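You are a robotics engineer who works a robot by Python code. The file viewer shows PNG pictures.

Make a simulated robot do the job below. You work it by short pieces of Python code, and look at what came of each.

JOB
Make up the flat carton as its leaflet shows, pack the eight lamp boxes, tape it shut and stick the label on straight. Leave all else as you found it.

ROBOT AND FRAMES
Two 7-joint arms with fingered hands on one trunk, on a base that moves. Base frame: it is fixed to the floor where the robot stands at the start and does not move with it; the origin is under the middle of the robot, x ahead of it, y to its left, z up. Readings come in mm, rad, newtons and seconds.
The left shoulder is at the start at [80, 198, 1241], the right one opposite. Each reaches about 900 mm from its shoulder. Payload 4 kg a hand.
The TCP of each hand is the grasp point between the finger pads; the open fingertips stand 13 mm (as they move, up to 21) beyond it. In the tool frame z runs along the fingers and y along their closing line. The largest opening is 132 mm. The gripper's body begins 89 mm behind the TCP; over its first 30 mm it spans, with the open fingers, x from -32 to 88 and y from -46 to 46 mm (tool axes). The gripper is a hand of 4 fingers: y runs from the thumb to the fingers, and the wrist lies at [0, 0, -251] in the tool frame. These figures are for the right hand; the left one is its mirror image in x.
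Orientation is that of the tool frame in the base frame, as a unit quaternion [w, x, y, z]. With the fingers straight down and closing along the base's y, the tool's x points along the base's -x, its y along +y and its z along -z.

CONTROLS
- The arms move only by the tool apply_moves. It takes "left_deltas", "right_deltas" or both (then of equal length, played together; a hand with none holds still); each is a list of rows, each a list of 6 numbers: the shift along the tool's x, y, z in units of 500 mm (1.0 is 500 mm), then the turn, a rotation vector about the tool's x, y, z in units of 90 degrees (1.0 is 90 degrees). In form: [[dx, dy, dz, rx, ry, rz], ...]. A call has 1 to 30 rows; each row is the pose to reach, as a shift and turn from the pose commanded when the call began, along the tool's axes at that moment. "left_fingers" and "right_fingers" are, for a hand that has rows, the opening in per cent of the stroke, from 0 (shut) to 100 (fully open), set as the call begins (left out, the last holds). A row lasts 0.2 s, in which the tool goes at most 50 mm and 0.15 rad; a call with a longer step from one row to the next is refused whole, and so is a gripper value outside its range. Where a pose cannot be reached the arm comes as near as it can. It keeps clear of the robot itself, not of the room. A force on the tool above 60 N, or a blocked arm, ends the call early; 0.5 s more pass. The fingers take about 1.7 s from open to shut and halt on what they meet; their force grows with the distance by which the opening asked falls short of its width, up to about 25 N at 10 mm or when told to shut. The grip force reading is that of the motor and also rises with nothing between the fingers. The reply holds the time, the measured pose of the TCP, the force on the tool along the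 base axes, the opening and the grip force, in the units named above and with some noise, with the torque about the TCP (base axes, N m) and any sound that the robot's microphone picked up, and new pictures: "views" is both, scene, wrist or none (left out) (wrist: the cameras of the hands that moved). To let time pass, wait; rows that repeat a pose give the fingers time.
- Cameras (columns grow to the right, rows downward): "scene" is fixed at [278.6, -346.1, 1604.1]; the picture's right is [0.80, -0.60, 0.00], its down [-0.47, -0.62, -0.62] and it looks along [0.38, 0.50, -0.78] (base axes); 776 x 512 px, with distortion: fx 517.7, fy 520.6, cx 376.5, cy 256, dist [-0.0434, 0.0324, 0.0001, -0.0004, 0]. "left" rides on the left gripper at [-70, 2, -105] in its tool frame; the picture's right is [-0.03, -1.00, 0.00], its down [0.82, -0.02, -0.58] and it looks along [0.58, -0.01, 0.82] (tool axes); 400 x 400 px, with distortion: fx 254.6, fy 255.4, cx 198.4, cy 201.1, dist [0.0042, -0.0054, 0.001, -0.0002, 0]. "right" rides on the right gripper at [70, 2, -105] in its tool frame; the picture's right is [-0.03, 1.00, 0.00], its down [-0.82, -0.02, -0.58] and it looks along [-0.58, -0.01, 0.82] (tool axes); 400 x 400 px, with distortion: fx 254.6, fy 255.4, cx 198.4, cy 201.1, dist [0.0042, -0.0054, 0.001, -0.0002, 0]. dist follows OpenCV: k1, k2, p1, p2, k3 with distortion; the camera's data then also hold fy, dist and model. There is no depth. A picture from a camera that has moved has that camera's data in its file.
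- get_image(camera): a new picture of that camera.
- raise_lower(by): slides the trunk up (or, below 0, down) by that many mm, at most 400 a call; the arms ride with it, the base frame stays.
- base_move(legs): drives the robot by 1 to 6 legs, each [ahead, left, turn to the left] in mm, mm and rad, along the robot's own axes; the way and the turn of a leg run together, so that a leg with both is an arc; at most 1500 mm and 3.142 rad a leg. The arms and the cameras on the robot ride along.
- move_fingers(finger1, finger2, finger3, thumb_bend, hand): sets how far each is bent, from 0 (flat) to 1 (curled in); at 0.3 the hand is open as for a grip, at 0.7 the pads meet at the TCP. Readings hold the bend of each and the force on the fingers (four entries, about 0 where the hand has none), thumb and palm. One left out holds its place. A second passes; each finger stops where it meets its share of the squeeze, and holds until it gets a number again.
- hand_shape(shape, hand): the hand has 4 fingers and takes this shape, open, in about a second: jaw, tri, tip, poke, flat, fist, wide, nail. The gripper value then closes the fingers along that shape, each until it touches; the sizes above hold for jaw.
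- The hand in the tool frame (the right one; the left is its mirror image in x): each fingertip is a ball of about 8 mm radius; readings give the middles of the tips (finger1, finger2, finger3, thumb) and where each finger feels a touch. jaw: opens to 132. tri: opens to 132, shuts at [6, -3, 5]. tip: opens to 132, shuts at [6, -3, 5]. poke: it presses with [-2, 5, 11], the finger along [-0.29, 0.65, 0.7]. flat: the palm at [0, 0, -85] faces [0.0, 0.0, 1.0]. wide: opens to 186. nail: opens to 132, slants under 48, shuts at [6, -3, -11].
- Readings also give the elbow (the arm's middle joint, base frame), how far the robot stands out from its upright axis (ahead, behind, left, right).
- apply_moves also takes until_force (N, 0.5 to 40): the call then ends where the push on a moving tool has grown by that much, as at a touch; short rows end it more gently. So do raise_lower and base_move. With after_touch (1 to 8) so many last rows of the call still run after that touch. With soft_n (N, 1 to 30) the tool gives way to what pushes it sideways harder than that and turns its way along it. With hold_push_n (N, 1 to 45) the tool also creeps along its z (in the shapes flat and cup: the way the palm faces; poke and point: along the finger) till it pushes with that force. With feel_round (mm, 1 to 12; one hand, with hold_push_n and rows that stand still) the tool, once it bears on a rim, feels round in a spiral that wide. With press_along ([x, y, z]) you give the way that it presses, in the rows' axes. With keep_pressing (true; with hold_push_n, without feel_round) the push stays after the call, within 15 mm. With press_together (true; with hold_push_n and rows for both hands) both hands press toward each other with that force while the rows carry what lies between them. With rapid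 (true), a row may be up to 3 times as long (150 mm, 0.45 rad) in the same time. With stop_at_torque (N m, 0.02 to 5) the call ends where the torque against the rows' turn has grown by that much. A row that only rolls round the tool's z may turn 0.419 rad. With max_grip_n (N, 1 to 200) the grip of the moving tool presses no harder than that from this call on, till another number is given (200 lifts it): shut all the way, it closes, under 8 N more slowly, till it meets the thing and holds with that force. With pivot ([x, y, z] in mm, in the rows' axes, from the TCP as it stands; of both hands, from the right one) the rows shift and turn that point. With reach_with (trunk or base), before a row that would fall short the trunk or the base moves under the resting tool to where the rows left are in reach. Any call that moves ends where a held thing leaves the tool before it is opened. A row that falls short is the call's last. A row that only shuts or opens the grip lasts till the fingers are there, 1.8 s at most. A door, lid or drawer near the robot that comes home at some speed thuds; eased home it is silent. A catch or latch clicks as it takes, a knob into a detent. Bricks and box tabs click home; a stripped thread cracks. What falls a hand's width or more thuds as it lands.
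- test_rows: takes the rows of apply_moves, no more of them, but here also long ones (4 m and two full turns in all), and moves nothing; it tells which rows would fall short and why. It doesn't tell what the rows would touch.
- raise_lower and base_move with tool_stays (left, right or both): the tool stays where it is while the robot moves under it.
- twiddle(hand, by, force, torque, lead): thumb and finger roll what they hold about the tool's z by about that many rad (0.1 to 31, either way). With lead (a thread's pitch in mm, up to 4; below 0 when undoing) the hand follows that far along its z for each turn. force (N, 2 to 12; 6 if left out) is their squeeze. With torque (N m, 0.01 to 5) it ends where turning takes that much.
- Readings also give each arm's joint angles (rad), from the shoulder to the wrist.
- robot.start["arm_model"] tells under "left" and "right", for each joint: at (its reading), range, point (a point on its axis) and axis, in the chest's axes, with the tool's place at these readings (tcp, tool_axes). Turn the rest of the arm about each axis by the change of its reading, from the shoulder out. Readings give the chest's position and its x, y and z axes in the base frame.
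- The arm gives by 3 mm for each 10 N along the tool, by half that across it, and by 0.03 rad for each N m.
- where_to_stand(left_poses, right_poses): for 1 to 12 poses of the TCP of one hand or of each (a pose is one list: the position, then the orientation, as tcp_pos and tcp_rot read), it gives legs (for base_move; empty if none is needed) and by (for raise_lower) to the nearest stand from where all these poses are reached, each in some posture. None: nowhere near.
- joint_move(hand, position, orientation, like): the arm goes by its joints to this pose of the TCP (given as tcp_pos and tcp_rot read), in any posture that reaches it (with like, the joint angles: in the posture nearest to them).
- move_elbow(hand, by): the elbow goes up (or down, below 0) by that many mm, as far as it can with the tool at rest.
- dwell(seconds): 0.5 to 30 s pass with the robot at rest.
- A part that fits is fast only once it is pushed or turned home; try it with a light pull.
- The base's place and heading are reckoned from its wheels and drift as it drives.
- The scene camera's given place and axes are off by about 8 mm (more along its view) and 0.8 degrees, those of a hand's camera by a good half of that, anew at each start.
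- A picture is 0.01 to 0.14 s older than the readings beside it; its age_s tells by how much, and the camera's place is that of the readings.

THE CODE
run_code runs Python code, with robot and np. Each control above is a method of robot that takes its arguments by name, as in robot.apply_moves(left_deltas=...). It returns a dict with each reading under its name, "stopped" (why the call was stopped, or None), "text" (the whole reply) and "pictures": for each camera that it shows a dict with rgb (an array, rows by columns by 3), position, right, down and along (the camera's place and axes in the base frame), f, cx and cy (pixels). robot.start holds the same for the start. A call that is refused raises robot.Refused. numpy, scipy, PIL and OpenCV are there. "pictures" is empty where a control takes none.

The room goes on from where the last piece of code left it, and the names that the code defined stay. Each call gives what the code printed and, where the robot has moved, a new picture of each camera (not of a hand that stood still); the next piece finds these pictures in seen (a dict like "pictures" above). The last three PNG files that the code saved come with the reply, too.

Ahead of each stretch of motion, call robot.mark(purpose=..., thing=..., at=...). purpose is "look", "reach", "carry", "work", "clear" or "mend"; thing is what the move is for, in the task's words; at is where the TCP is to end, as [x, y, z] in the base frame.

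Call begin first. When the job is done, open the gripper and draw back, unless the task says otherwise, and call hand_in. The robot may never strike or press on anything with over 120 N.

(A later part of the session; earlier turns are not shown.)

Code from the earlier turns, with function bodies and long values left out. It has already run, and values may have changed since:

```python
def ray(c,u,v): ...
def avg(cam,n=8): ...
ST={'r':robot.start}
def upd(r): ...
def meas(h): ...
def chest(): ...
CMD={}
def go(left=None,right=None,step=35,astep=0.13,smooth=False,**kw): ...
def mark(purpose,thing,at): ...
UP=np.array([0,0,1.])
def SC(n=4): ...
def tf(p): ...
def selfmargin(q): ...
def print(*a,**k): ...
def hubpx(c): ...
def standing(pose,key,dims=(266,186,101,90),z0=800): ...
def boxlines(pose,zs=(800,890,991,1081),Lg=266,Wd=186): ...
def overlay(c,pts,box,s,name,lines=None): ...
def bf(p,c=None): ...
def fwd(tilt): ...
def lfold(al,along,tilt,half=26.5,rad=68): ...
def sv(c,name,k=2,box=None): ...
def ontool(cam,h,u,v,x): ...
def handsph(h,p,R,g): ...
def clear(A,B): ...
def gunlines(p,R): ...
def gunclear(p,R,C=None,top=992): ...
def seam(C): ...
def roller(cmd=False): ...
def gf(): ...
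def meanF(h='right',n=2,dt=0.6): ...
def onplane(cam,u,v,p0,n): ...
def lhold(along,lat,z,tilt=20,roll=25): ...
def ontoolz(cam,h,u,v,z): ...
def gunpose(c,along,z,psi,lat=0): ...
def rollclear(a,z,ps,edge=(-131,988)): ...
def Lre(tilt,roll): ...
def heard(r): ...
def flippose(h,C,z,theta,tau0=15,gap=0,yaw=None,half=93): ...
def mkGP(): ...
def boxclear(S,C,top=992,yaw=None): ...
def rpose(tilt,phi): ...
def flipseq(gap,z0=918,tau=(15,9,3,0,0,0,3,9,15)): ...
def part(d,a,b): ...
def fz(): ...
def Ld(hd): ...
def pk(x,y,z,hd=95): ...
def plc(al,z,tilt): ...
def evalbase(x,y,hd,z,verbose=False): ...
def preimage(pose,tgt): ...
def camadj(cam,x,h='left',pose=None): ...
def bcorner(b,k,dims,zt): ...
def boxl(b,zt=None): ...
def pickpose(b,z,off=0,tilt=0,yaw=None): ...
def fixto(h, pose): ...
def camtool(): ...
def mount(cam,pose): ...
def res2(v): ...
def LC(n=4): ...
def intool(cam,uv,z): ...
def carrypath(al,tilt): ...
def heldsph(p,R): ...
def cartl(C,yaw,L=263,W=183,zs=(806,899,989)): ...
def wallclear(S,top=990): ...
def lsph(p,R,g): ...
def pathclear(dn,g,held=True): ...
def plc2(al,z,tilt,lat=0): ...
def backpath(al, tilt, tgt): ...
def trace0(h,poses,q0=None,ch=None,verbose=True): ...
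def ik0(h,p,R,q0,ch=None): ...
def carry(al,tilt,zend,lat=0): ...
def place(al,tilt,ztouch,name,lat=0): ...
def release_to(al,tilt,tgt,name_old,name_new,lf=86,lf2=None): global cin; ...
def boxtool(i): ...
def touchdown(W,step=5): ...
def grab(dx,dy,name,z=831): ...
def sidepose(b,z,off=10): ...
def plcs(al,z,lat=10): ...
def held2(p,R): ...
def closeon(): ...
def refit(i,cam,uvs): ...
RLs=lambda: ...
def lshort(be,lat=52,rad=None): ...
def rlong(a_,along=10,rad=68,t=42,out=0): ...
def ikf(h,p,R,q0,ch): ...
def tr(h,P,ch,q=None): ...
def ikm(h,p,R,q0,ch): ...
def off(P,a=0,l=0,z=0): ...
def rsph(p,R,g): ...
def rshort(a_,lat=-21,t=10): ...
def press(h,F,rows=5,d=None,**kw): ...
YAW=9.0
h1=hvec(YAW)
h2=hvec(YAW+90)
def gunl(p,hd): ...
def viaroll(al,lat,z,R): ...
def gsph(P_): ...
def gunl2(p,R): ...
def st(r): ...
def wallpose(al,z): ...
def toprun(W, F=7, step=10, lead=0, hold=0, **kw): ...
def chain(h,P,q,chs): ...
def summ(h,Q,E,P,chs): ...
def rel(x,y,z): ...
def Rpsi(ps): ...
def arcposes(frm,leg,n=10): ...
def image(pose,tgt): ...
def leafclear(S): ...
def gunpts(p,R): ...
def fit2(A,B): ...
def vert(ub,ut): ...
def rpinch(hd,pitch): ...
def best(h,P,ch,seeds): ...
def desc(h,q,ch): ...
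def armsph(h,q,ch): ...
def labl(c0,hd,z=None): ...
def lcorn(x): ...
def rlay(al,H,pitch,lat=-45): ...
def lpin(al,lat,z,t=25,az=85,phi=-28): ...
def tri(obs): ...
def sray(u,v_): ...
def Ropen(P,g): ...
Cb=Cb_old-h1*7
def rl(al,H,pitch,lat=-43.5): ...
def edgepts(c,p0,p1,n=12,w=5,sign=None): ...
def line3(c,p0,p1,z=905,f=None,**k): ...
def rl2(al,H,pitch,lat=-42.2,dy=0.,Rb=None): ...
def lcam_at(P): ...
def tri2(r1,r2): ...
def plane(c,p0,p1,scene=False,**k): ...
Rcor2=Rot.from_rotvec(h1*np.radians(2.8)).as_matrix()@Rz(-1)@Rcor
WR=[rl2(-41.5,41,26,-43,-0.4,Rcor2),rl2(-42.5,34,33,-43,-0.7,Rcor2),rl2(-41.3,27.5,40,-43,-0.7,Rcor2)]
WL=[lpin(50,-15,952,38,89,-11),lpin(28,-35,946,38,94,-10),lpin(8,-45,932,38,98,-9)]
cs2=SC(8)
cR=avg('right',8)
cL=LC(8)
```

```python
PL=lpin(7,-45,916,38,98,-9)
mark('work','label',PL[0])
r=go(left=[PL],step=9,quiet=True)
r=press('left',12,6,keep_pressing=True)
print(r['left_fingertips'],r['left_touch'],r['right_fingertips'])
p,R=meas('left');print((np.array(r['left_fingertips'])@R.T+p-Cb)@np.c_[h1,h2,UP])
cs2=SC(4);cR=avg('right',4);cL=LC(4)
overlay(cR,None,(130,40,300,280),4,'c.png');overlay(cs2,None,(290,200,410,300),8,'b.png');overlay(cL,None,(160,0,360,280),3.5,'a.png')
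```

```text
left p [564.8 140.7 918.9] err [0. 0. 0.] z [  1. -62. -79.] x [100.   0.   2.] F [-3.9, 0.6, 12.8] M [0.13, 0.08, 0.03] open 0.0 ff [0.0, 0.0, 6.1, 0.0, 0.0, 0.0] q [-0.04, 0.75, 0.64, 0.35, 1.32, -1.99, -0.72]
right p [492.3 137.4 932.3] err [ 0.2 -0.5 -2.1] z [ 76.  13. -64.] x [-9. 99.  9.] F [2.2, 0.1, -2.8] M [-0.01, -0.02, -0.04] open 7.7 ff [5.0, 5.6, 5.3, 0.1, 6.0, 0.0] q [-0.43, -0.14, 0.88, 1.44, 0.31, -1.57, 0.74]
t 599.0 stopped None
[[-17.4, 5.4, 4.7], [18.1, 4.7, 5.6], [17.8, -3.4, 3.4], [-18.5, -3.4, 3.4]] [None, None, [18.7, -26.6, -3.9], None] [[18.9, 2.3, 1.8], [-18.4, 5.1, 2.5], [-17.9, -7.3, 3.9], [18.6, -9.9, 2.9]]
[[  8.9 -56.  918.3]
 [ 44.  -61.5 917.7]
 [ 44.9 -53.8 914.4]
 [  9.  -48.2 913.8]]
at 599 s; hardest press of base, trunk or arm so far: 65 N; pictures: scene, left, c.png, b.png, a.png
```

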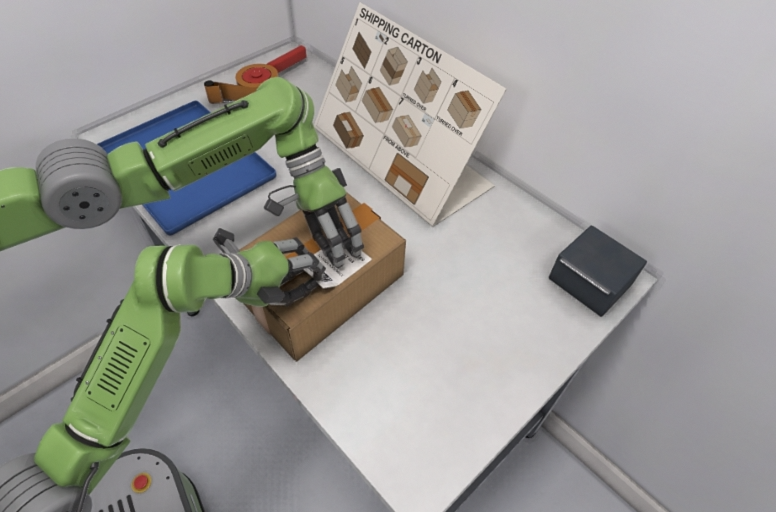

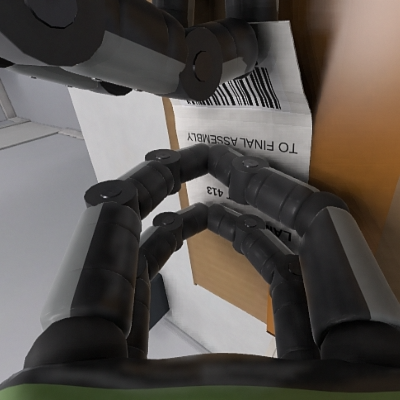

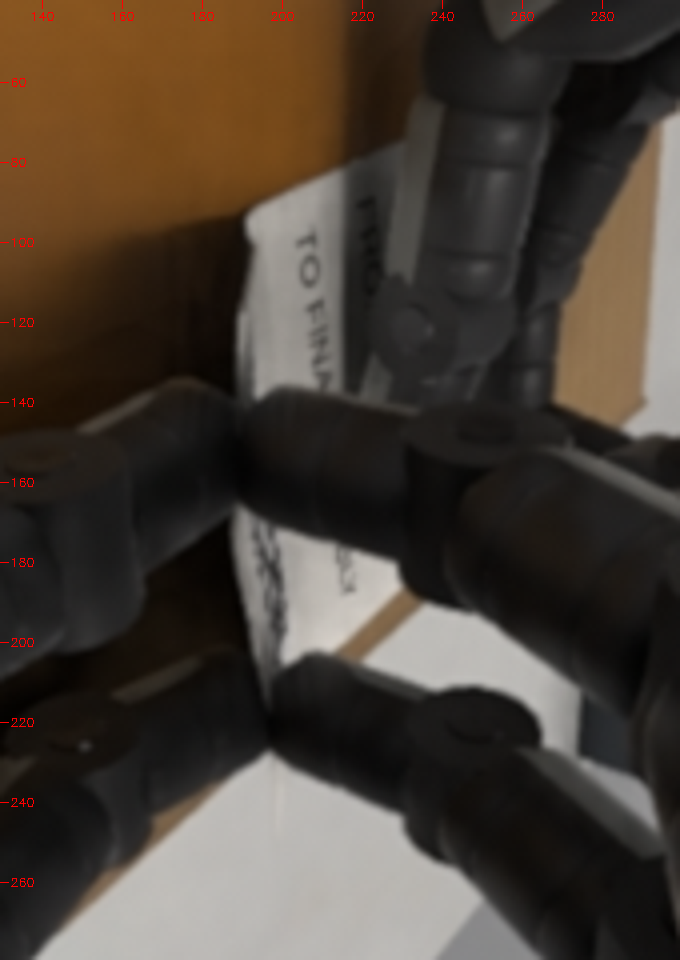

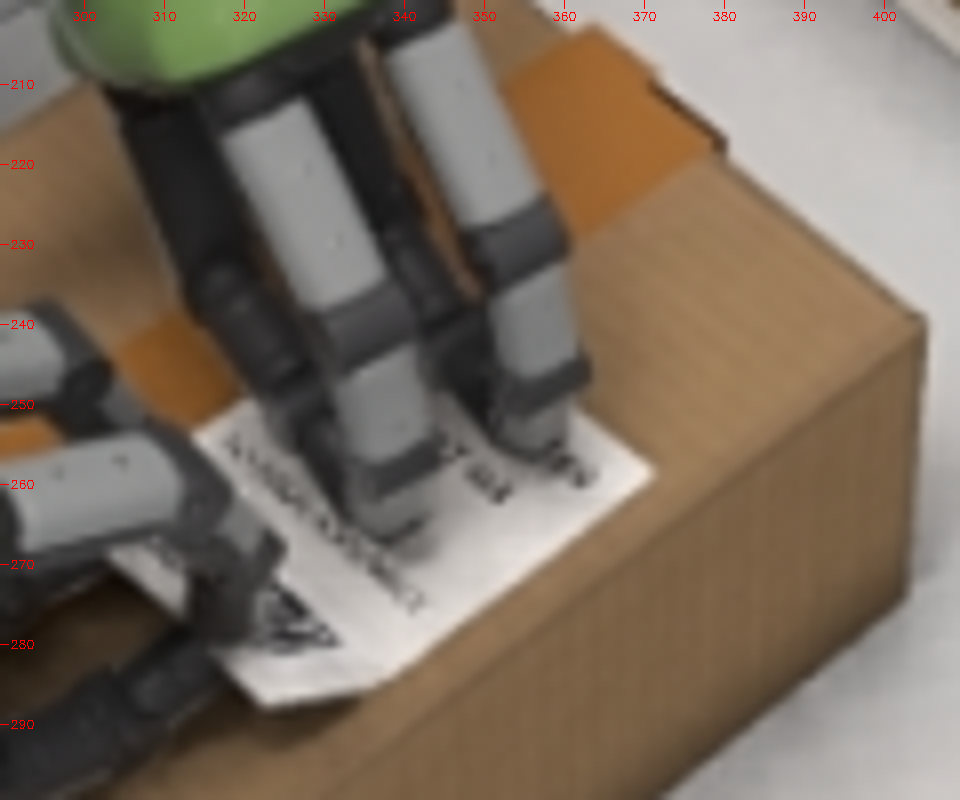

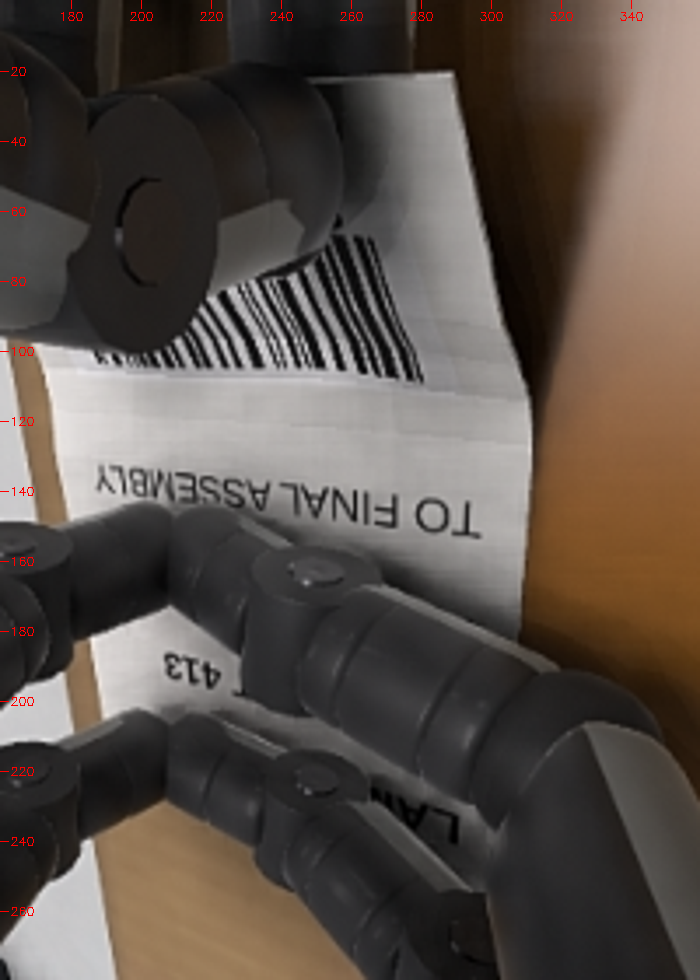

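```python
pR,RR=meas('right');pL,RL_=meas('left')
print(clear(rsph(pR,RR,40),lsph(pL,RL_,8)))
mark('clear','label',pR)
r=upd(robot.move_fingers(finger1=0.52,finger2=0.52,hand='right'))
for l in r['text'].split('\n'):
    if l.startswith('right') or l.startswith('time') or 'force' in l or 'press' in l: print(l)
cs2=SC(4);cR=avg('right',4);cL=LC(4)
overlay(cR,None,(130,40,300,280),4,'c.png');overlay(cs2,None,(290,200,410,300),8,'b.png');overlay(cL,None,(100,0,360,280),3.5,'a.png')
```

```text
(np.float64(4.7), (np.int64(30), np.int64(36)))
time_s: 599.9
left_contact_force: [-3.7, -0.1, 11.1]
left_mean force: [-3.47, 0.25, 11.67]
left_still pressing with: 12
left_grasp_force: 25.4
left_finger forces: [0.0, 0.0, 6.4, 0.1, 0.0, 0.0]
right_tcp_pos: [492.6, 137.8, 932.2]
right_tcp_rot: [0.255, 0.623, 0.658, 0.338]
right_contact_force: [2.3, 1.1, -2.2]
right_mean force: [2.41, 0.28, -2.22]
right_moment: [-0.01, 0.0, -0.02]
right_opening: 5.2
right_grasp_force: 1.3
right_shape: fingers
right_bend: [0.7, 0.68, 0.7, 0.67]
right_finger forces: [0.0, 0.1, 1.0, 0.0, 1.1, 0.1]
right_fingertips: [[17.8, 10.3, 2.2], [-18.1, 12.4, 2.9], [-18.1, -9.1, 3.5], [17.8, -9.8, 4.1]]
right_touch: [-, -, [-18.6, -2.2, 4.1], [16.3, -2.1, 4.8]]
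right_joint angles: [-0.435, -0.145, 0.885, 1.438, 0.311, -1.567, 0.738]
right_elbow: [49.4, 5.7, 951.7]
hardest press of base, trunk or arm so far: 65 N
at 600 s; hardest press of base, trunk or arm so far: 65 N; pictures: scene, c.png, b.png, a.png
```

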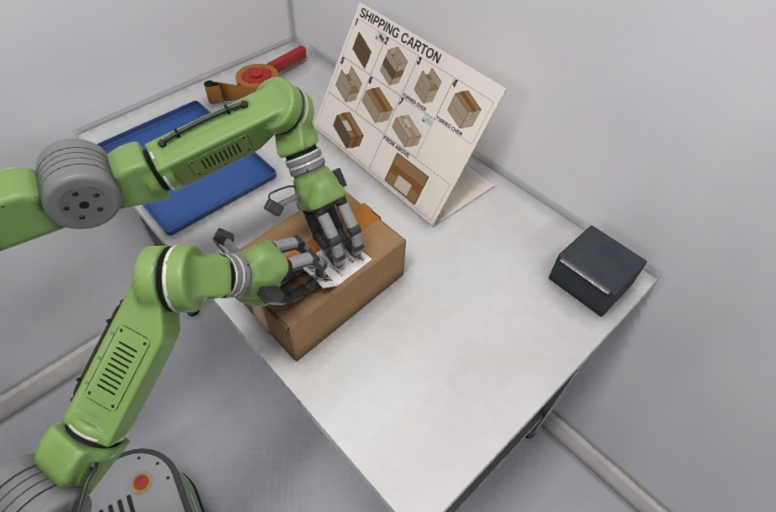

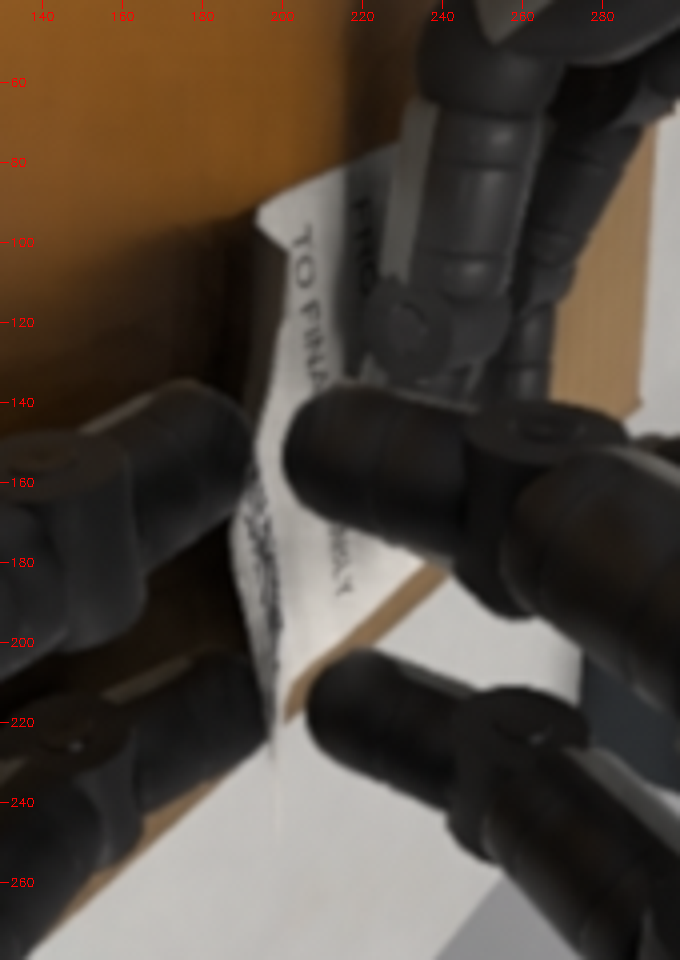

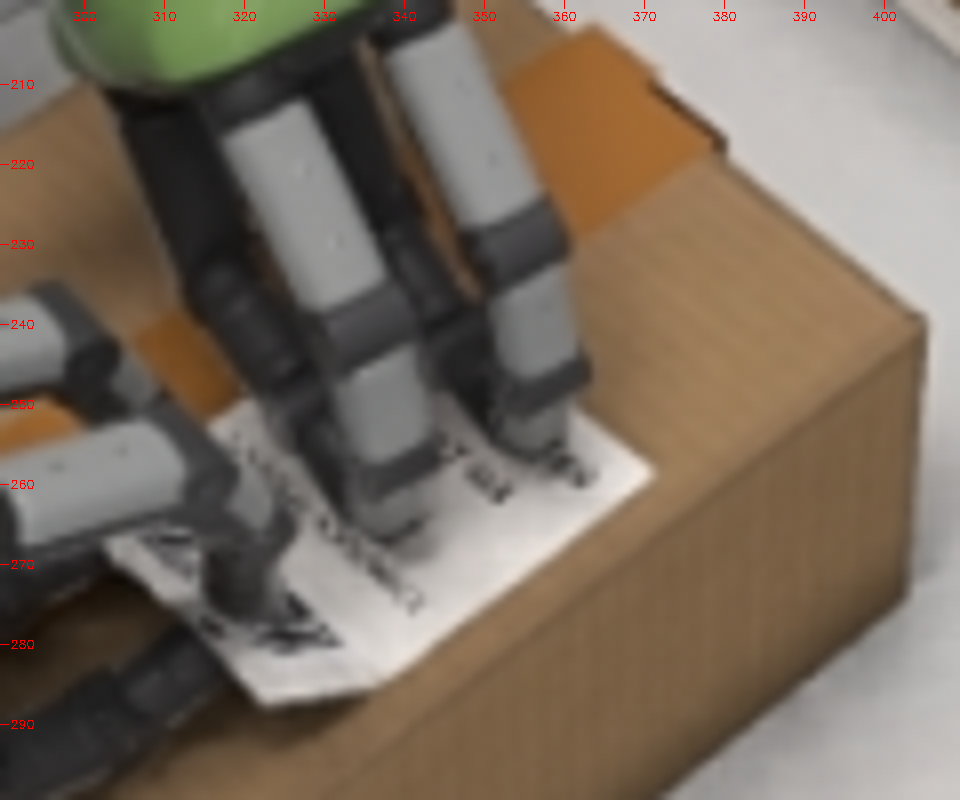

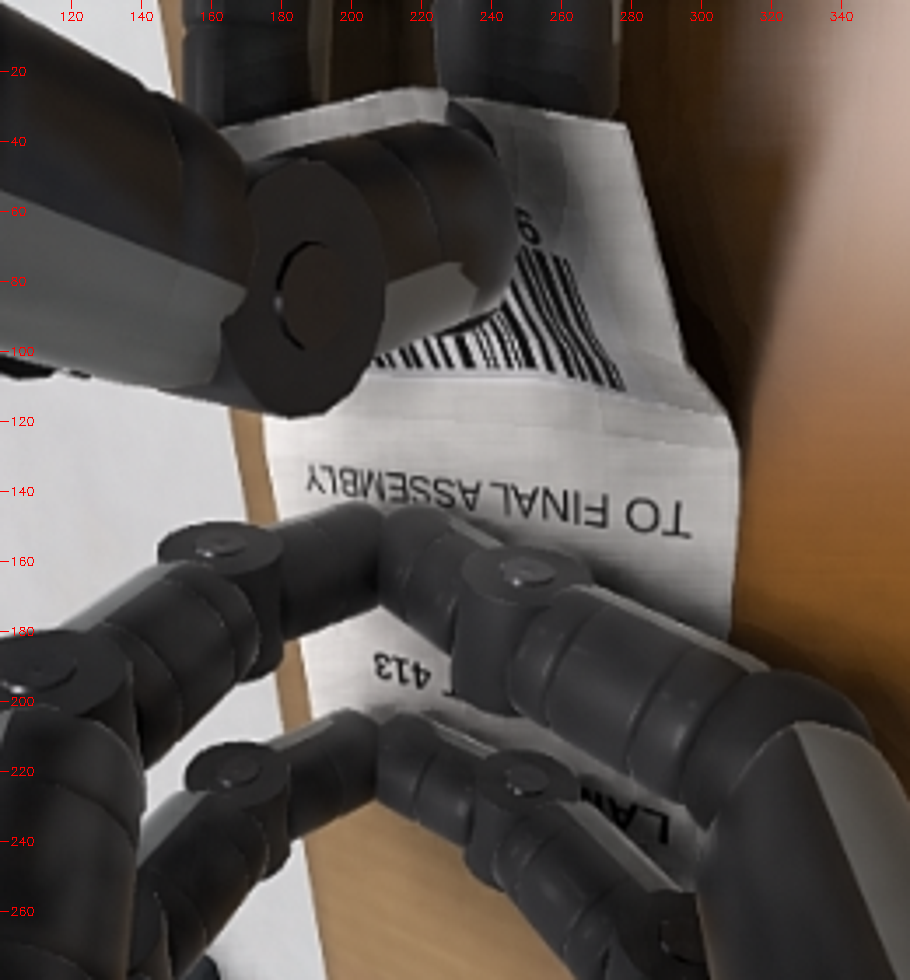

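```python
print(r['text'][-900:])
def rr(r):
    for l in r['text'].split('\n'):
        if (l.startswith('right') and not any(k in l for k in('joint','elbow','rot'))) or l.startswith('time') or 'force' in l or 'press' in l or ':' not in l or l.startswith('heard'): print(l)
r=upd(robot.dwell(seconds=1.0));rr(r)
```

```text
932.2]
right_tcp_rot: [0.255, 0.623, 0.658, 0.338]
right_contact_force: [2.3, 1.1, -2.2]
right_mean force: [2.41, 0.28, -2.22]
right_moment: [-0.01, 0.0, -0.02]
right_opening: 5.2
right_grasp_force: 1.3
right_shape: fingers
right_bend: [0.7, 0.68, 0.7, 0.67]
right_finger forces: [0.0, 0.1, 1.0, 0.0, 1.1, 0.1]
right_fingertips: [[17.8, 10.3, 2.2], [-18.1, 12.4, 2.9], [-18.1, -9.1, 3.5], [17.8, -9.8, 4.1]]
right_touch: [-, -, [-18.6, -2.2, 4.1], [16.3, -2.1, 4.8]]
right_joint angles: [-0.435, -0.145, 0.885, 1.438, 0.311, -1.567, 0.738]
right_elbow: [49.4, 5.7, 951.7]
trunk travel left (down, up): [-628.0, 212.0]
robot x, y, heading: [-122.4, 168.7, -0.072]
stands out: [734.0, 275.0, 275.0, 288.0]
chest position: [-123.5, 170.1, 1216.8]
chest axes: [[0.9973, -0.0736, -0.0013], [0.0736, 0.9973, -0.0003], [0.0013, 0.0002, 1.0]]
hardest press of base, trunk or arm so far: 65 N
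stops so far: 3
time_s: 600.9
left_contact_force: [-4.2, 0.5, 11.9]
left_mean force: [-3.37, 0.34, 11.01]
left_still pressing with: 12
left_grasp_force: 25.0
left_finger forces: [0.0, 0.0, 6.4, 0.0, 0.0, 0.1]
right_tcp_pos: [492.4, 137.8, 932.3]
right_contact_force: [2.1, 0.8, -1.3]
right_mean force: [1.54, 0.41, -1.46]
right_moment: [0.02, 0.03, -0.03]
right_opening: 14.7
right_grasp_force: 0.3
right_shape: fingers
right_bend: [0.63, 0.62, 0.7, 0.67]
right_finger forces: [0.1, 0.0, 0.7, 0.0, 0.7, 0.1]
right_fingertips: [[18.5, 19.8, 4.5], [-18.0, 21.9, 4.9], [-17.5, -7.7, 3.6], [17.8, -9.8, 4.1]]
right_touch: [-, -, [-16.6, -1.1, 3.0], [16.4, -2.3, 3.7]]
hardest press of base, trunk or arm so far: 65 N
at 601 s; hardest press of base, trunk or arm so far: 65 N; pictures: scene, right
```

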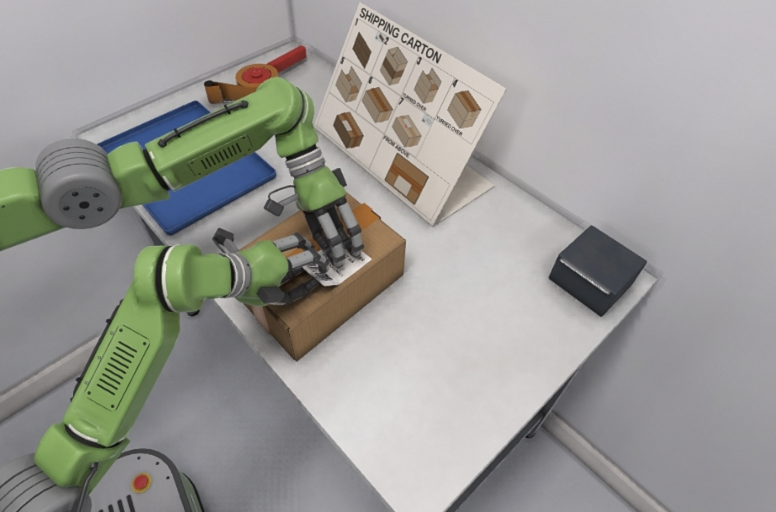

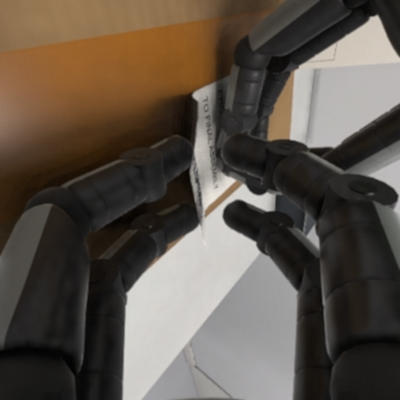

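```python
P0=CMD['right']
W=[off(P0,-4,0,-2.5),off(P0,-16,0,-2.5)]
mark('clear','label',W[-1][0])
r=go(right=W,step=2,smooth=True,until_force=4,quiet=True);rr(r)
cs2=SC(4);cR=avg('right',4);cL=LC(4)
overlay(cR,None,(130,40,300,280),4,'c.png');overlay(cs2,None,(290,200,410,300),8,'b.png');overlay(cL,None,(100,0,360,280),3.5,'a.png')
```

```text
>> stopped in row 5 (right hand): the force on the tool changed by as much as was asked; the commanded pose now lies on the row's line, as far along as the tool got
STOP: stopped in row 5 (right hand): the force on the tool changed by as much as was asked; the commanded pose now lies on the row's line, as far along as the tool got
time_s: 602.3
left_contact_force: [-0.2, 0.6, 10.6]
left_still pressing with: 12
left_grasp_force: 24.8
left_finger forces: [0.0, 0.0, 8.1, 0.1, 0.0, 0.0]
right_tcp_pos: [488.8, 137.4, 930.9]
right_contact_force: [0.4, 0.2, -0.7]
right_moment: [-0.04, -0.03, -0.01]
right_opening: 21.5
right_grasp_force: 1.3
right_shape: fingers
right_bend: [0.59, 0.58, 0.71, 0.68]
right_finger forces: [0.0, 0.0, 0.4, 0.0, 0.5, 0.1]
right_fingertips: [[18.4, 27.1, 5.4], [-18.1, 29.2, 4.8], [-17.4, -7.2, 3.8], [17.8, -9.8, 4.1]]
right_touch: [-, -, [-18.1, -0.4, 3.3], [18.0, -2.1, 3.0]]
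hardest press of base, trunk or arm so far: 65 N
stopped in row 5 (right hand): the force on the tool changed by as much as was asked; the commanded pose now lies on the row's line, as far along as the tool got
at 602 s; hardest press of base, trunk or arm so far: 65 N; pictures: scene, right, c.png, b.png, a.png
```

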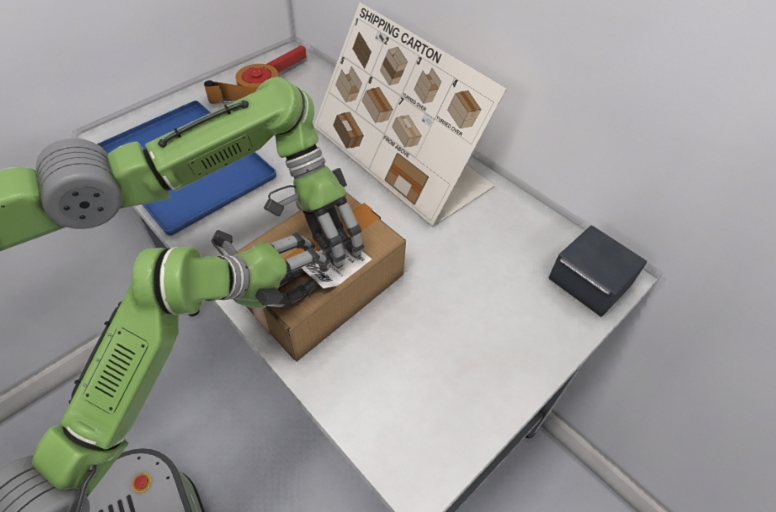

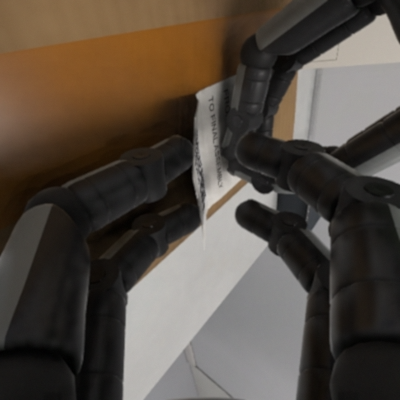

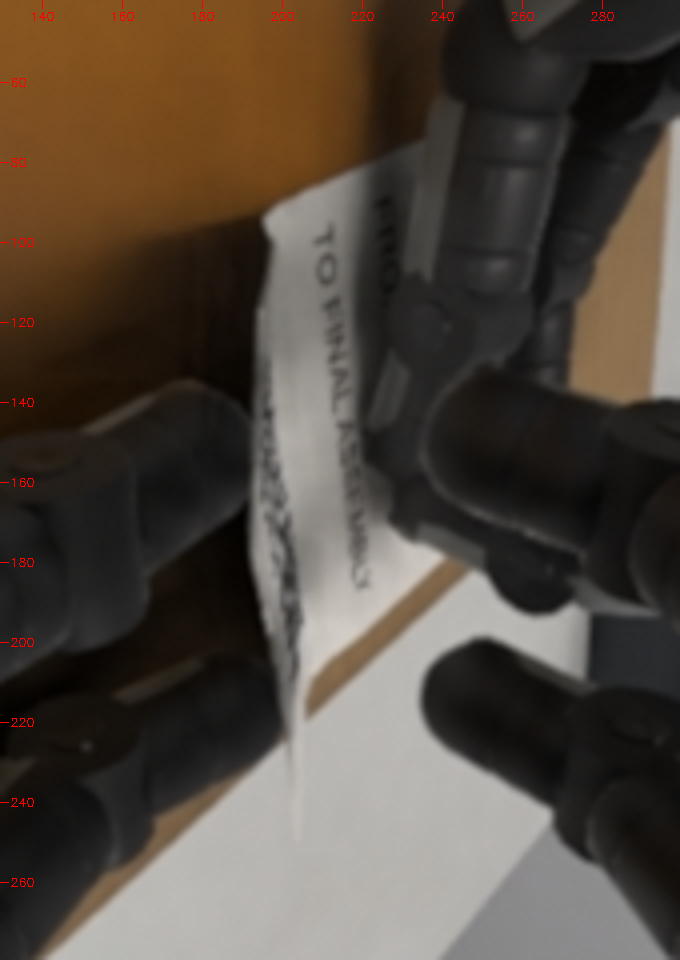

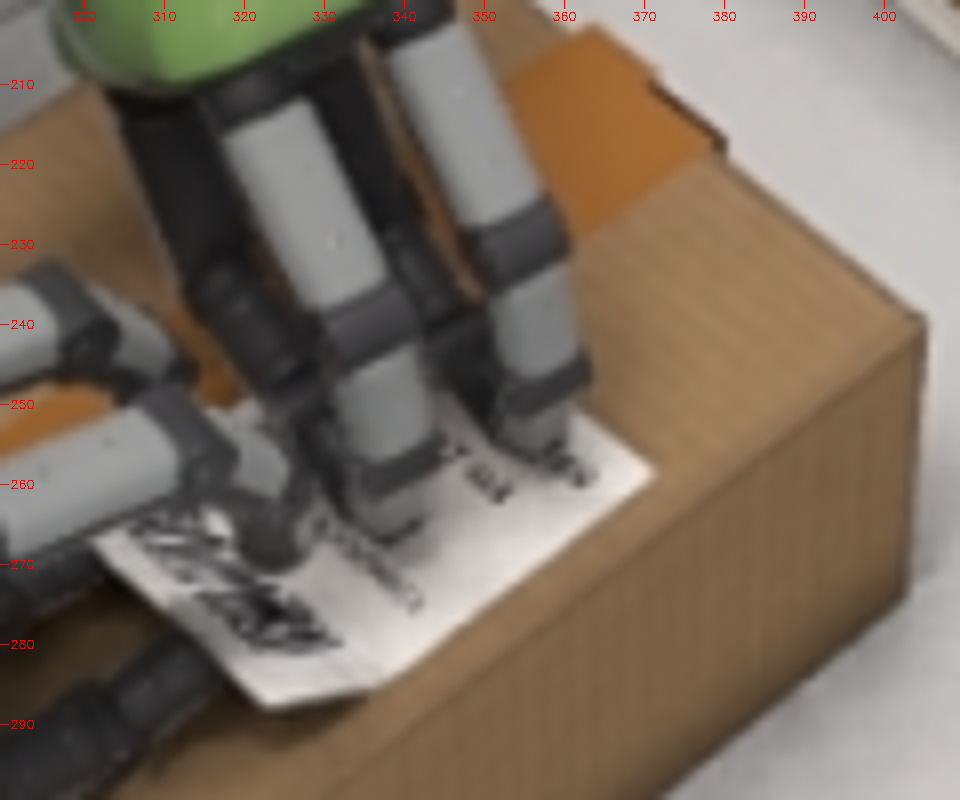

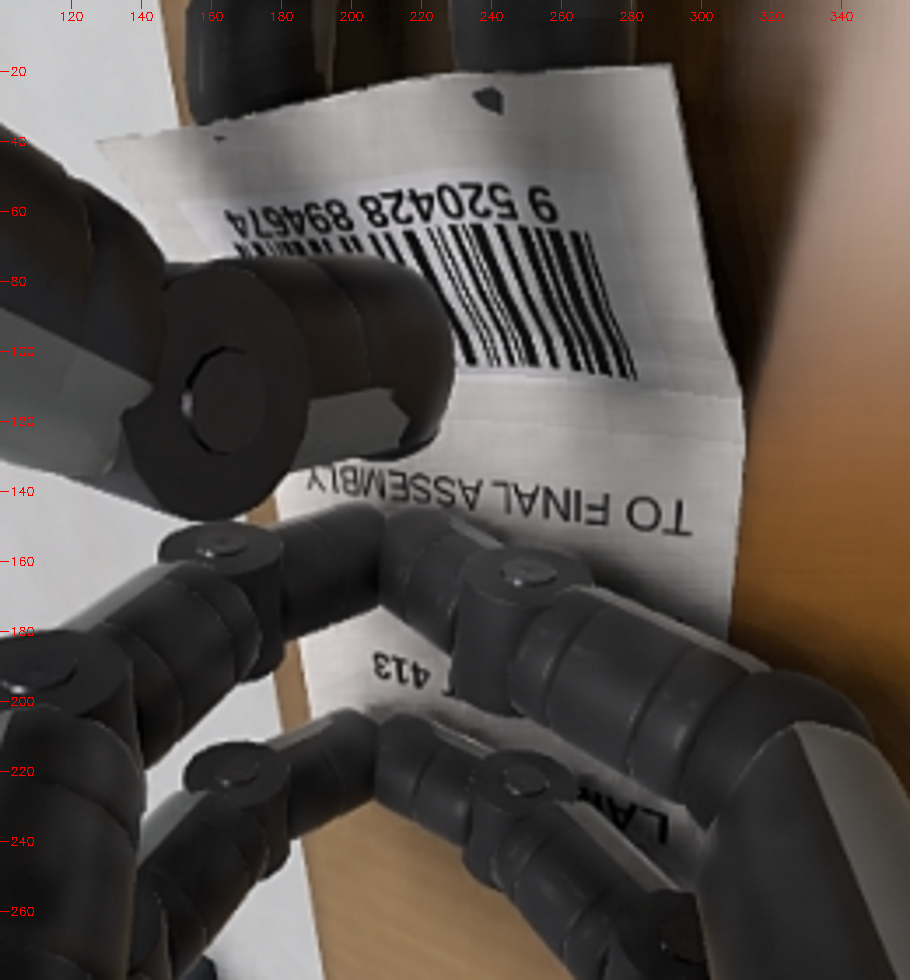

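```python
P1=(meas('right')[0]+UP*1.0,P0[1]);CMD['right']=P1
W=[off(P1,-20,0,0)]
mark('clear','label',W[-1][0])
r=go(right=W,step=2,until_force=8,quiet=True);rr(r)
cs2=SC(4);cR=avg('right',4);cL=LC(4)
overlay(cR,None,(130,40,300,280),4,'c.png');overlay(cs2,None,(270,200,410,320),7,'b.png');overlay(cL,None,(100,0,360,280),3.5,'a.png')
```

```text
>> stopped in row 4 (right hand): the held thing left the tool; the commanded pose is now the measured one
STOP: stopped in row 4 (right hand): the held thing left the tool; the commanded pose is now the measured one
time_s: 603.6
left_contact_force: [0.1, 0.3, 10.7]
left_still pressing with: 12
left_grasp_force: 25.1
left_finger forces: [0.0, 0.0, 7.9, 0.1, 0.1, 0.0]
right_tcp_pos: [486.0, 135.4, 930.1]
right_contact_force: [-0.2, 0.3, 0.4]
right_moment: [0.04, -0.01, 0.0]
right_opening: 29.7
right_grasp_force: 0.6
right_shape: fingers
right_bend: [0.54, 0.52, 0.71, 0.68]
right_finger forces: [0.1, 0.1, 0.1, 0.0, 0.3, 0.0]
right_fingertips: [[17.8, 34.9, 4.7], [-18.1, 36.9, 4.5], [-18.0, -7.6, 2.8], [17.8, -9.8, 4.1]]
right_touch: [-, -, -, [19.2, -2.6, 2.7]]
hardest press of base, trunk or arm so far: 65 N
at 604 s; hardest press of base, trunk or arm so far: 65 N; pictures: scene, right, c.png, b.png, a.png
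```

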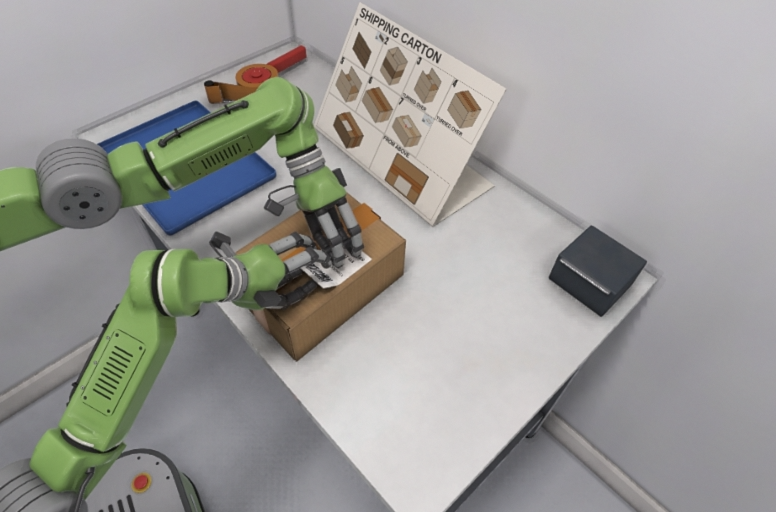

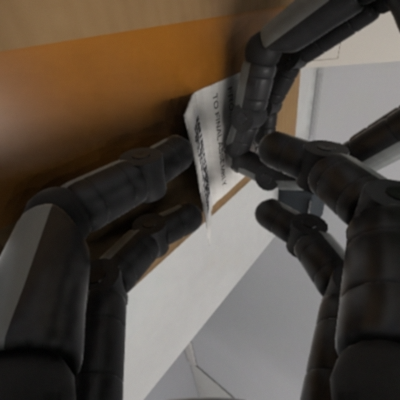

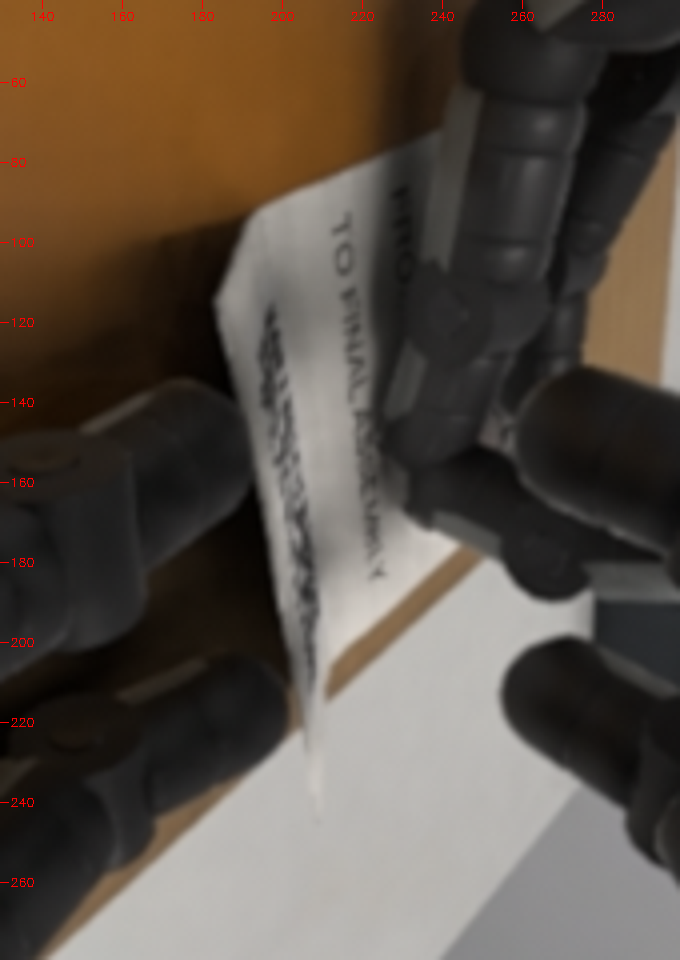

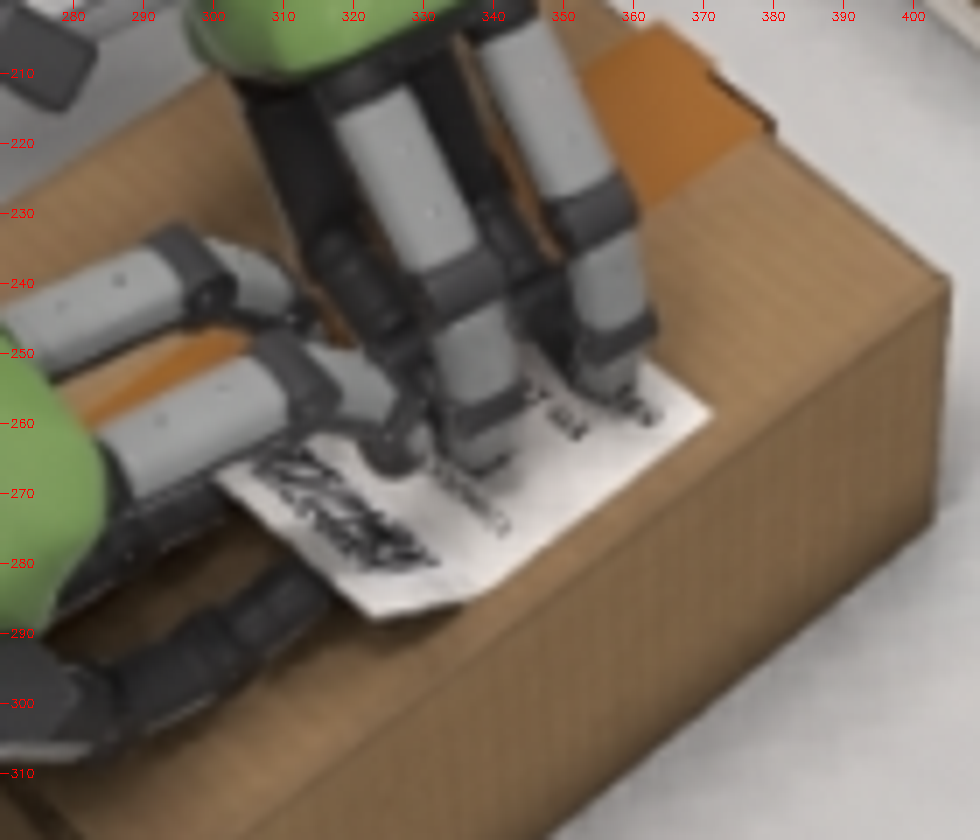

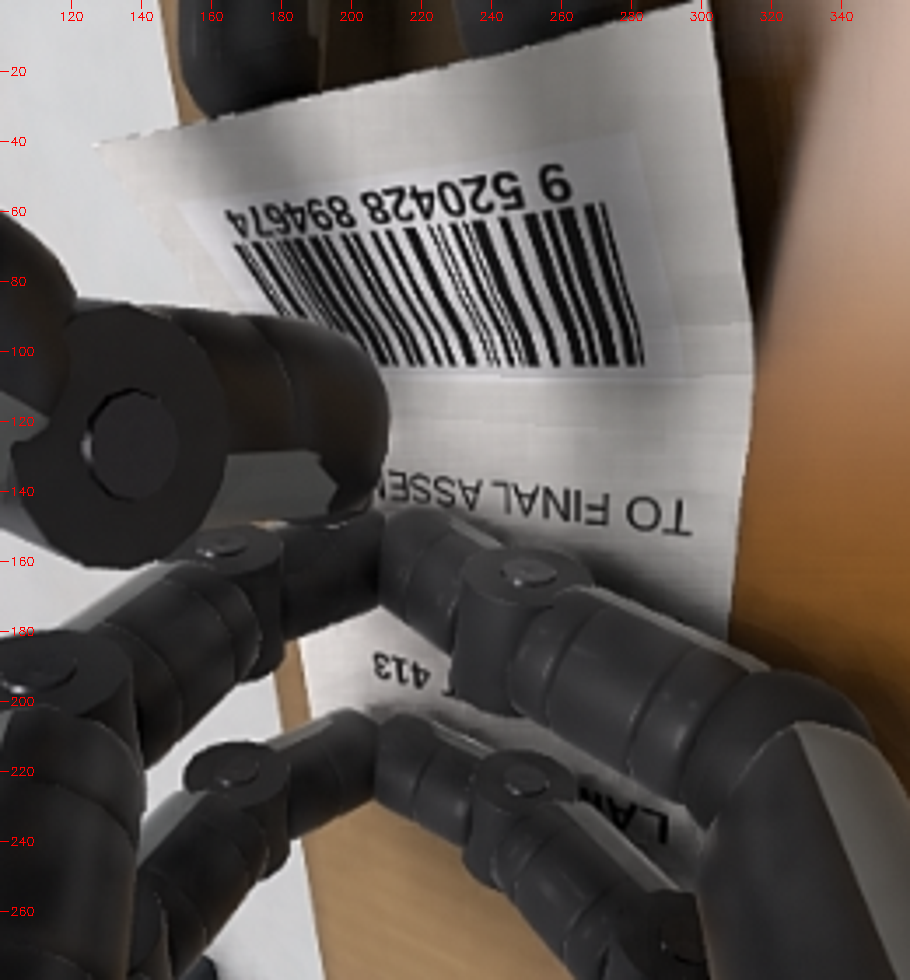

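```python
P1=(meas('right')[0]+UP*1.0,P0[1]);CMD['right']=P1
W=[off(P1,-22,0,2)]
mark('clear','label',W[-1][0])
r=go(right=W,step=4,until_force=8,quiet=True);rr(r)
cs2=SC(4);cR=avg('right',4);cL=LC(4)
overlay(cR,None,(130,40,300,280),4,'c.png');overlay(cs2,None,(270,200,410,320),7,'b.png');overlay(cL,None,(100,0,360,280),3.5,'a.png')
TS=np.array([[18,4.5,4.5],[18,-3.6,3.6],[-18,4.5,4.5],[-18,-3.6,3.6]])
def lw(al,lat,z=913.5,t=30,az=86,phi=4):
    R=lpin(0,0,0,t,az,phi)[1];return (Cb+h1*al+h2*lat+UP*z-R@TS[3],R)
def rh(al,lat,hd,pitch,z=913.5):
    R=rpinch(YAW+hd,pitch);return (Cb+h1*al+h2*lat+UP*z-R@np.array([0,-4.,3.6]),R)
ch=chest()
tr('left',[lw(15,-72),lw(-50,-72),lw(-50,-16),lw(15,-16)],ch)
for hd in (0,20,35,50):
  for pitch in (42,):
    for al,lat in [(-116,-58),(-112,-62),(-108,-66)]:
        P=rh(al,lat,hd,pitch);T=(TS[[1,3]]@P[1].T+P[0]-Cb)@np.c_[h1,h2]
        q,e=ikf('right',*P,np.array(ST['r']['right_joint angles']),ch)
        print(hd,pitch,al,lat,np.round(T).tolist(),[clear(rsph(*P,8),lsph(*lw(-50,l),8))[0] for l in(-72,-44,-16)],'e %.0f'%e,desc('right',q,ch))
```

```text
time_s: 605.3
left_contact_force: [-0.7, -0.2, 13.0]
left_still pressing with: 12
left_grasp_force: 25.1
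left_finger forces: [0.1, 0.1, 9.1, 0.0, 0.1, 0.1]
right_tcp_pos: [465.2, 133.2, 932.6]
right_contact_force: [-0.1, 0.1, -0.2]
right_moment: [0.03, 0.02, -0.02]
right_opening: 31.7
right_grasp_force: 0.0
right_shape: fingers
right_bend: [0.52, 0.52, 0.71, 0.68]
right_finger forces: [0.0, 0.0, 0.1, 0.1, 0.0, 0.1]
right_fingertips: [[18.0, 38.1, 4.8], [-18.1, 36.9, 4.5], [-18.0, -7.6, 2.8], [17.6, -9.1, 3.6]]
hardest press of base, trunk or arm so far: 65 N
left [ 33. -72. 918.] q [ -13   72   69   38  109 -191  -48] e 0 m 1.40 elb [ 247.  305. 1101.] wr [ 546.  244. 1136.]
left [-32. -72. 918.] q [ -17   35  103   55  115 -205  -31] e 0 m 1.16 elb [ 192.  306. 1062.] wr [ 481.  234. 1136.]
left [-32. -16. 918.] q [  -7   24  113   59  124 -215  -32] e 0 m 0.84 elb [ 179.  331. 1055.] wr [ 473.  289. 1136.]
left [ 33. -16. 918.] q [  -3   61   80   44  117 -203  -47] e 0 m 1.21 elb [ 235.  332. 1087.] wr [ 537.  299. 1136.]
0 42 -116 -58 [[-116.0, -40.0], [-116.0, -76.0]] [np.float64(7.5), np.float64(24.2), np.float64(37.2)] e 0 q [ -44  -39   93  166   33 -165   67] m 0.70 elb [-10. -14. 937.]
0 42 -112 -62 [[-112.0, -44.0], [-112.0, -80.0]] [np.float64(7.0), np.float64(25.7), np.float64(34.4)] e 0 q [ -43  -38   93  165   34 -164   66] m 0.70 elb [ -7. -14. 937.]
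0 42 -108 -66 [[-108.0, -48.0], [-108.0, -84.0]] [np.float64(7.1), np.float64(27.5), np.float64(32.0)] e 0 q [ -41  -37   93  164   35 -164   64] m 0.70 elb [ -4. -13. 937.]
20 42 -116 -58 [[-122.0, -41.0], [-110.0, -75.0]] [np.float64(11.8), np.float64(29.0), np.float64(43.4)] e 0 q [ -24  -37   91  166   76 -168   23] m 0.57 elb [ -2. -23. 935.]
20 42 -112 -62 [[-118.0, -45.0], [-106.0, -79.0]] [np.float64(11.8), np.float64(30.4), np.float64(40.3)] e 0 q [ -23  -35   91  164   77 -168   22] m 0.57 elb [  1. -24. 936.]
20 42 -108 -66 [[-114.0, -49.0], [-102.0, -83.0]] [np.float64(12.5), np.float64(28.6), np.float64(37.5)] e 0 q [ -22  -34   91  163   78 -168   21] m 0.58 elb [  5. -24. 936.]
35 42 -116 -58 [[-126.0, -43.0], [-105.0, -73.0]] [np.float64(15.4), np.float64(28.7), np.float64(41.5)] e 0 q [ -12  -28   90  157  109 -182    0] m 0.37 elb [ 21. -30. 939.]
35 42 -112 -62 [[-122.0, -47.0], [-101.0, -77.0]] [np.float64(15.4), np.float64(26.0), np.float64(41.2)] e 0 q [ -11  -26   89  156  109 -182   -1] m 0.36 elb [ 25. -30. 940.]
35 42 -108 -66 [[-118.0, -51.0], [-97.0, -81.0]] [np.float64(16.1), np.float64(23.9), np.float64(41.4)] e 0 q [ -10  -25   89  154  110 -182   -2] m 0.35 elb [ 29. -31. 941.]
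50 42 -116 -58 [[-130.0, -46.0], [-102.0, -69.0]] [np.float64(18.9), np.float64(25.9), np.float64(37.0)] e 0 q [  -4  -15   88  142  138 -201  -16] m 0.44 elb [ 53. -38. 950.]
50 42 -112 -62 [[-126.0, -50.0], [-98.0, -73.0]] [np.float64(19.1), np.float64(22.8), np.float64(36.5)] e 0 q [  -3  -14   88  140  138 -201  -17] m 0.46 elb [ 58. -39. 951.]
50 42 -108 -66 [[-122.0, -54.0], [-94.0, -77.0]] [np.float64(17.5), np.float64(20.2), np.float64(36.5)] e 0 q [  -2  -12   87  139  139 -201  -17] m 0.48 elb [ 62. -40. 952.]
at 605 s; hardest press of base, trunk or arm so far: 65 N; pictures: scene, right, c.png, b.png, a.png
```

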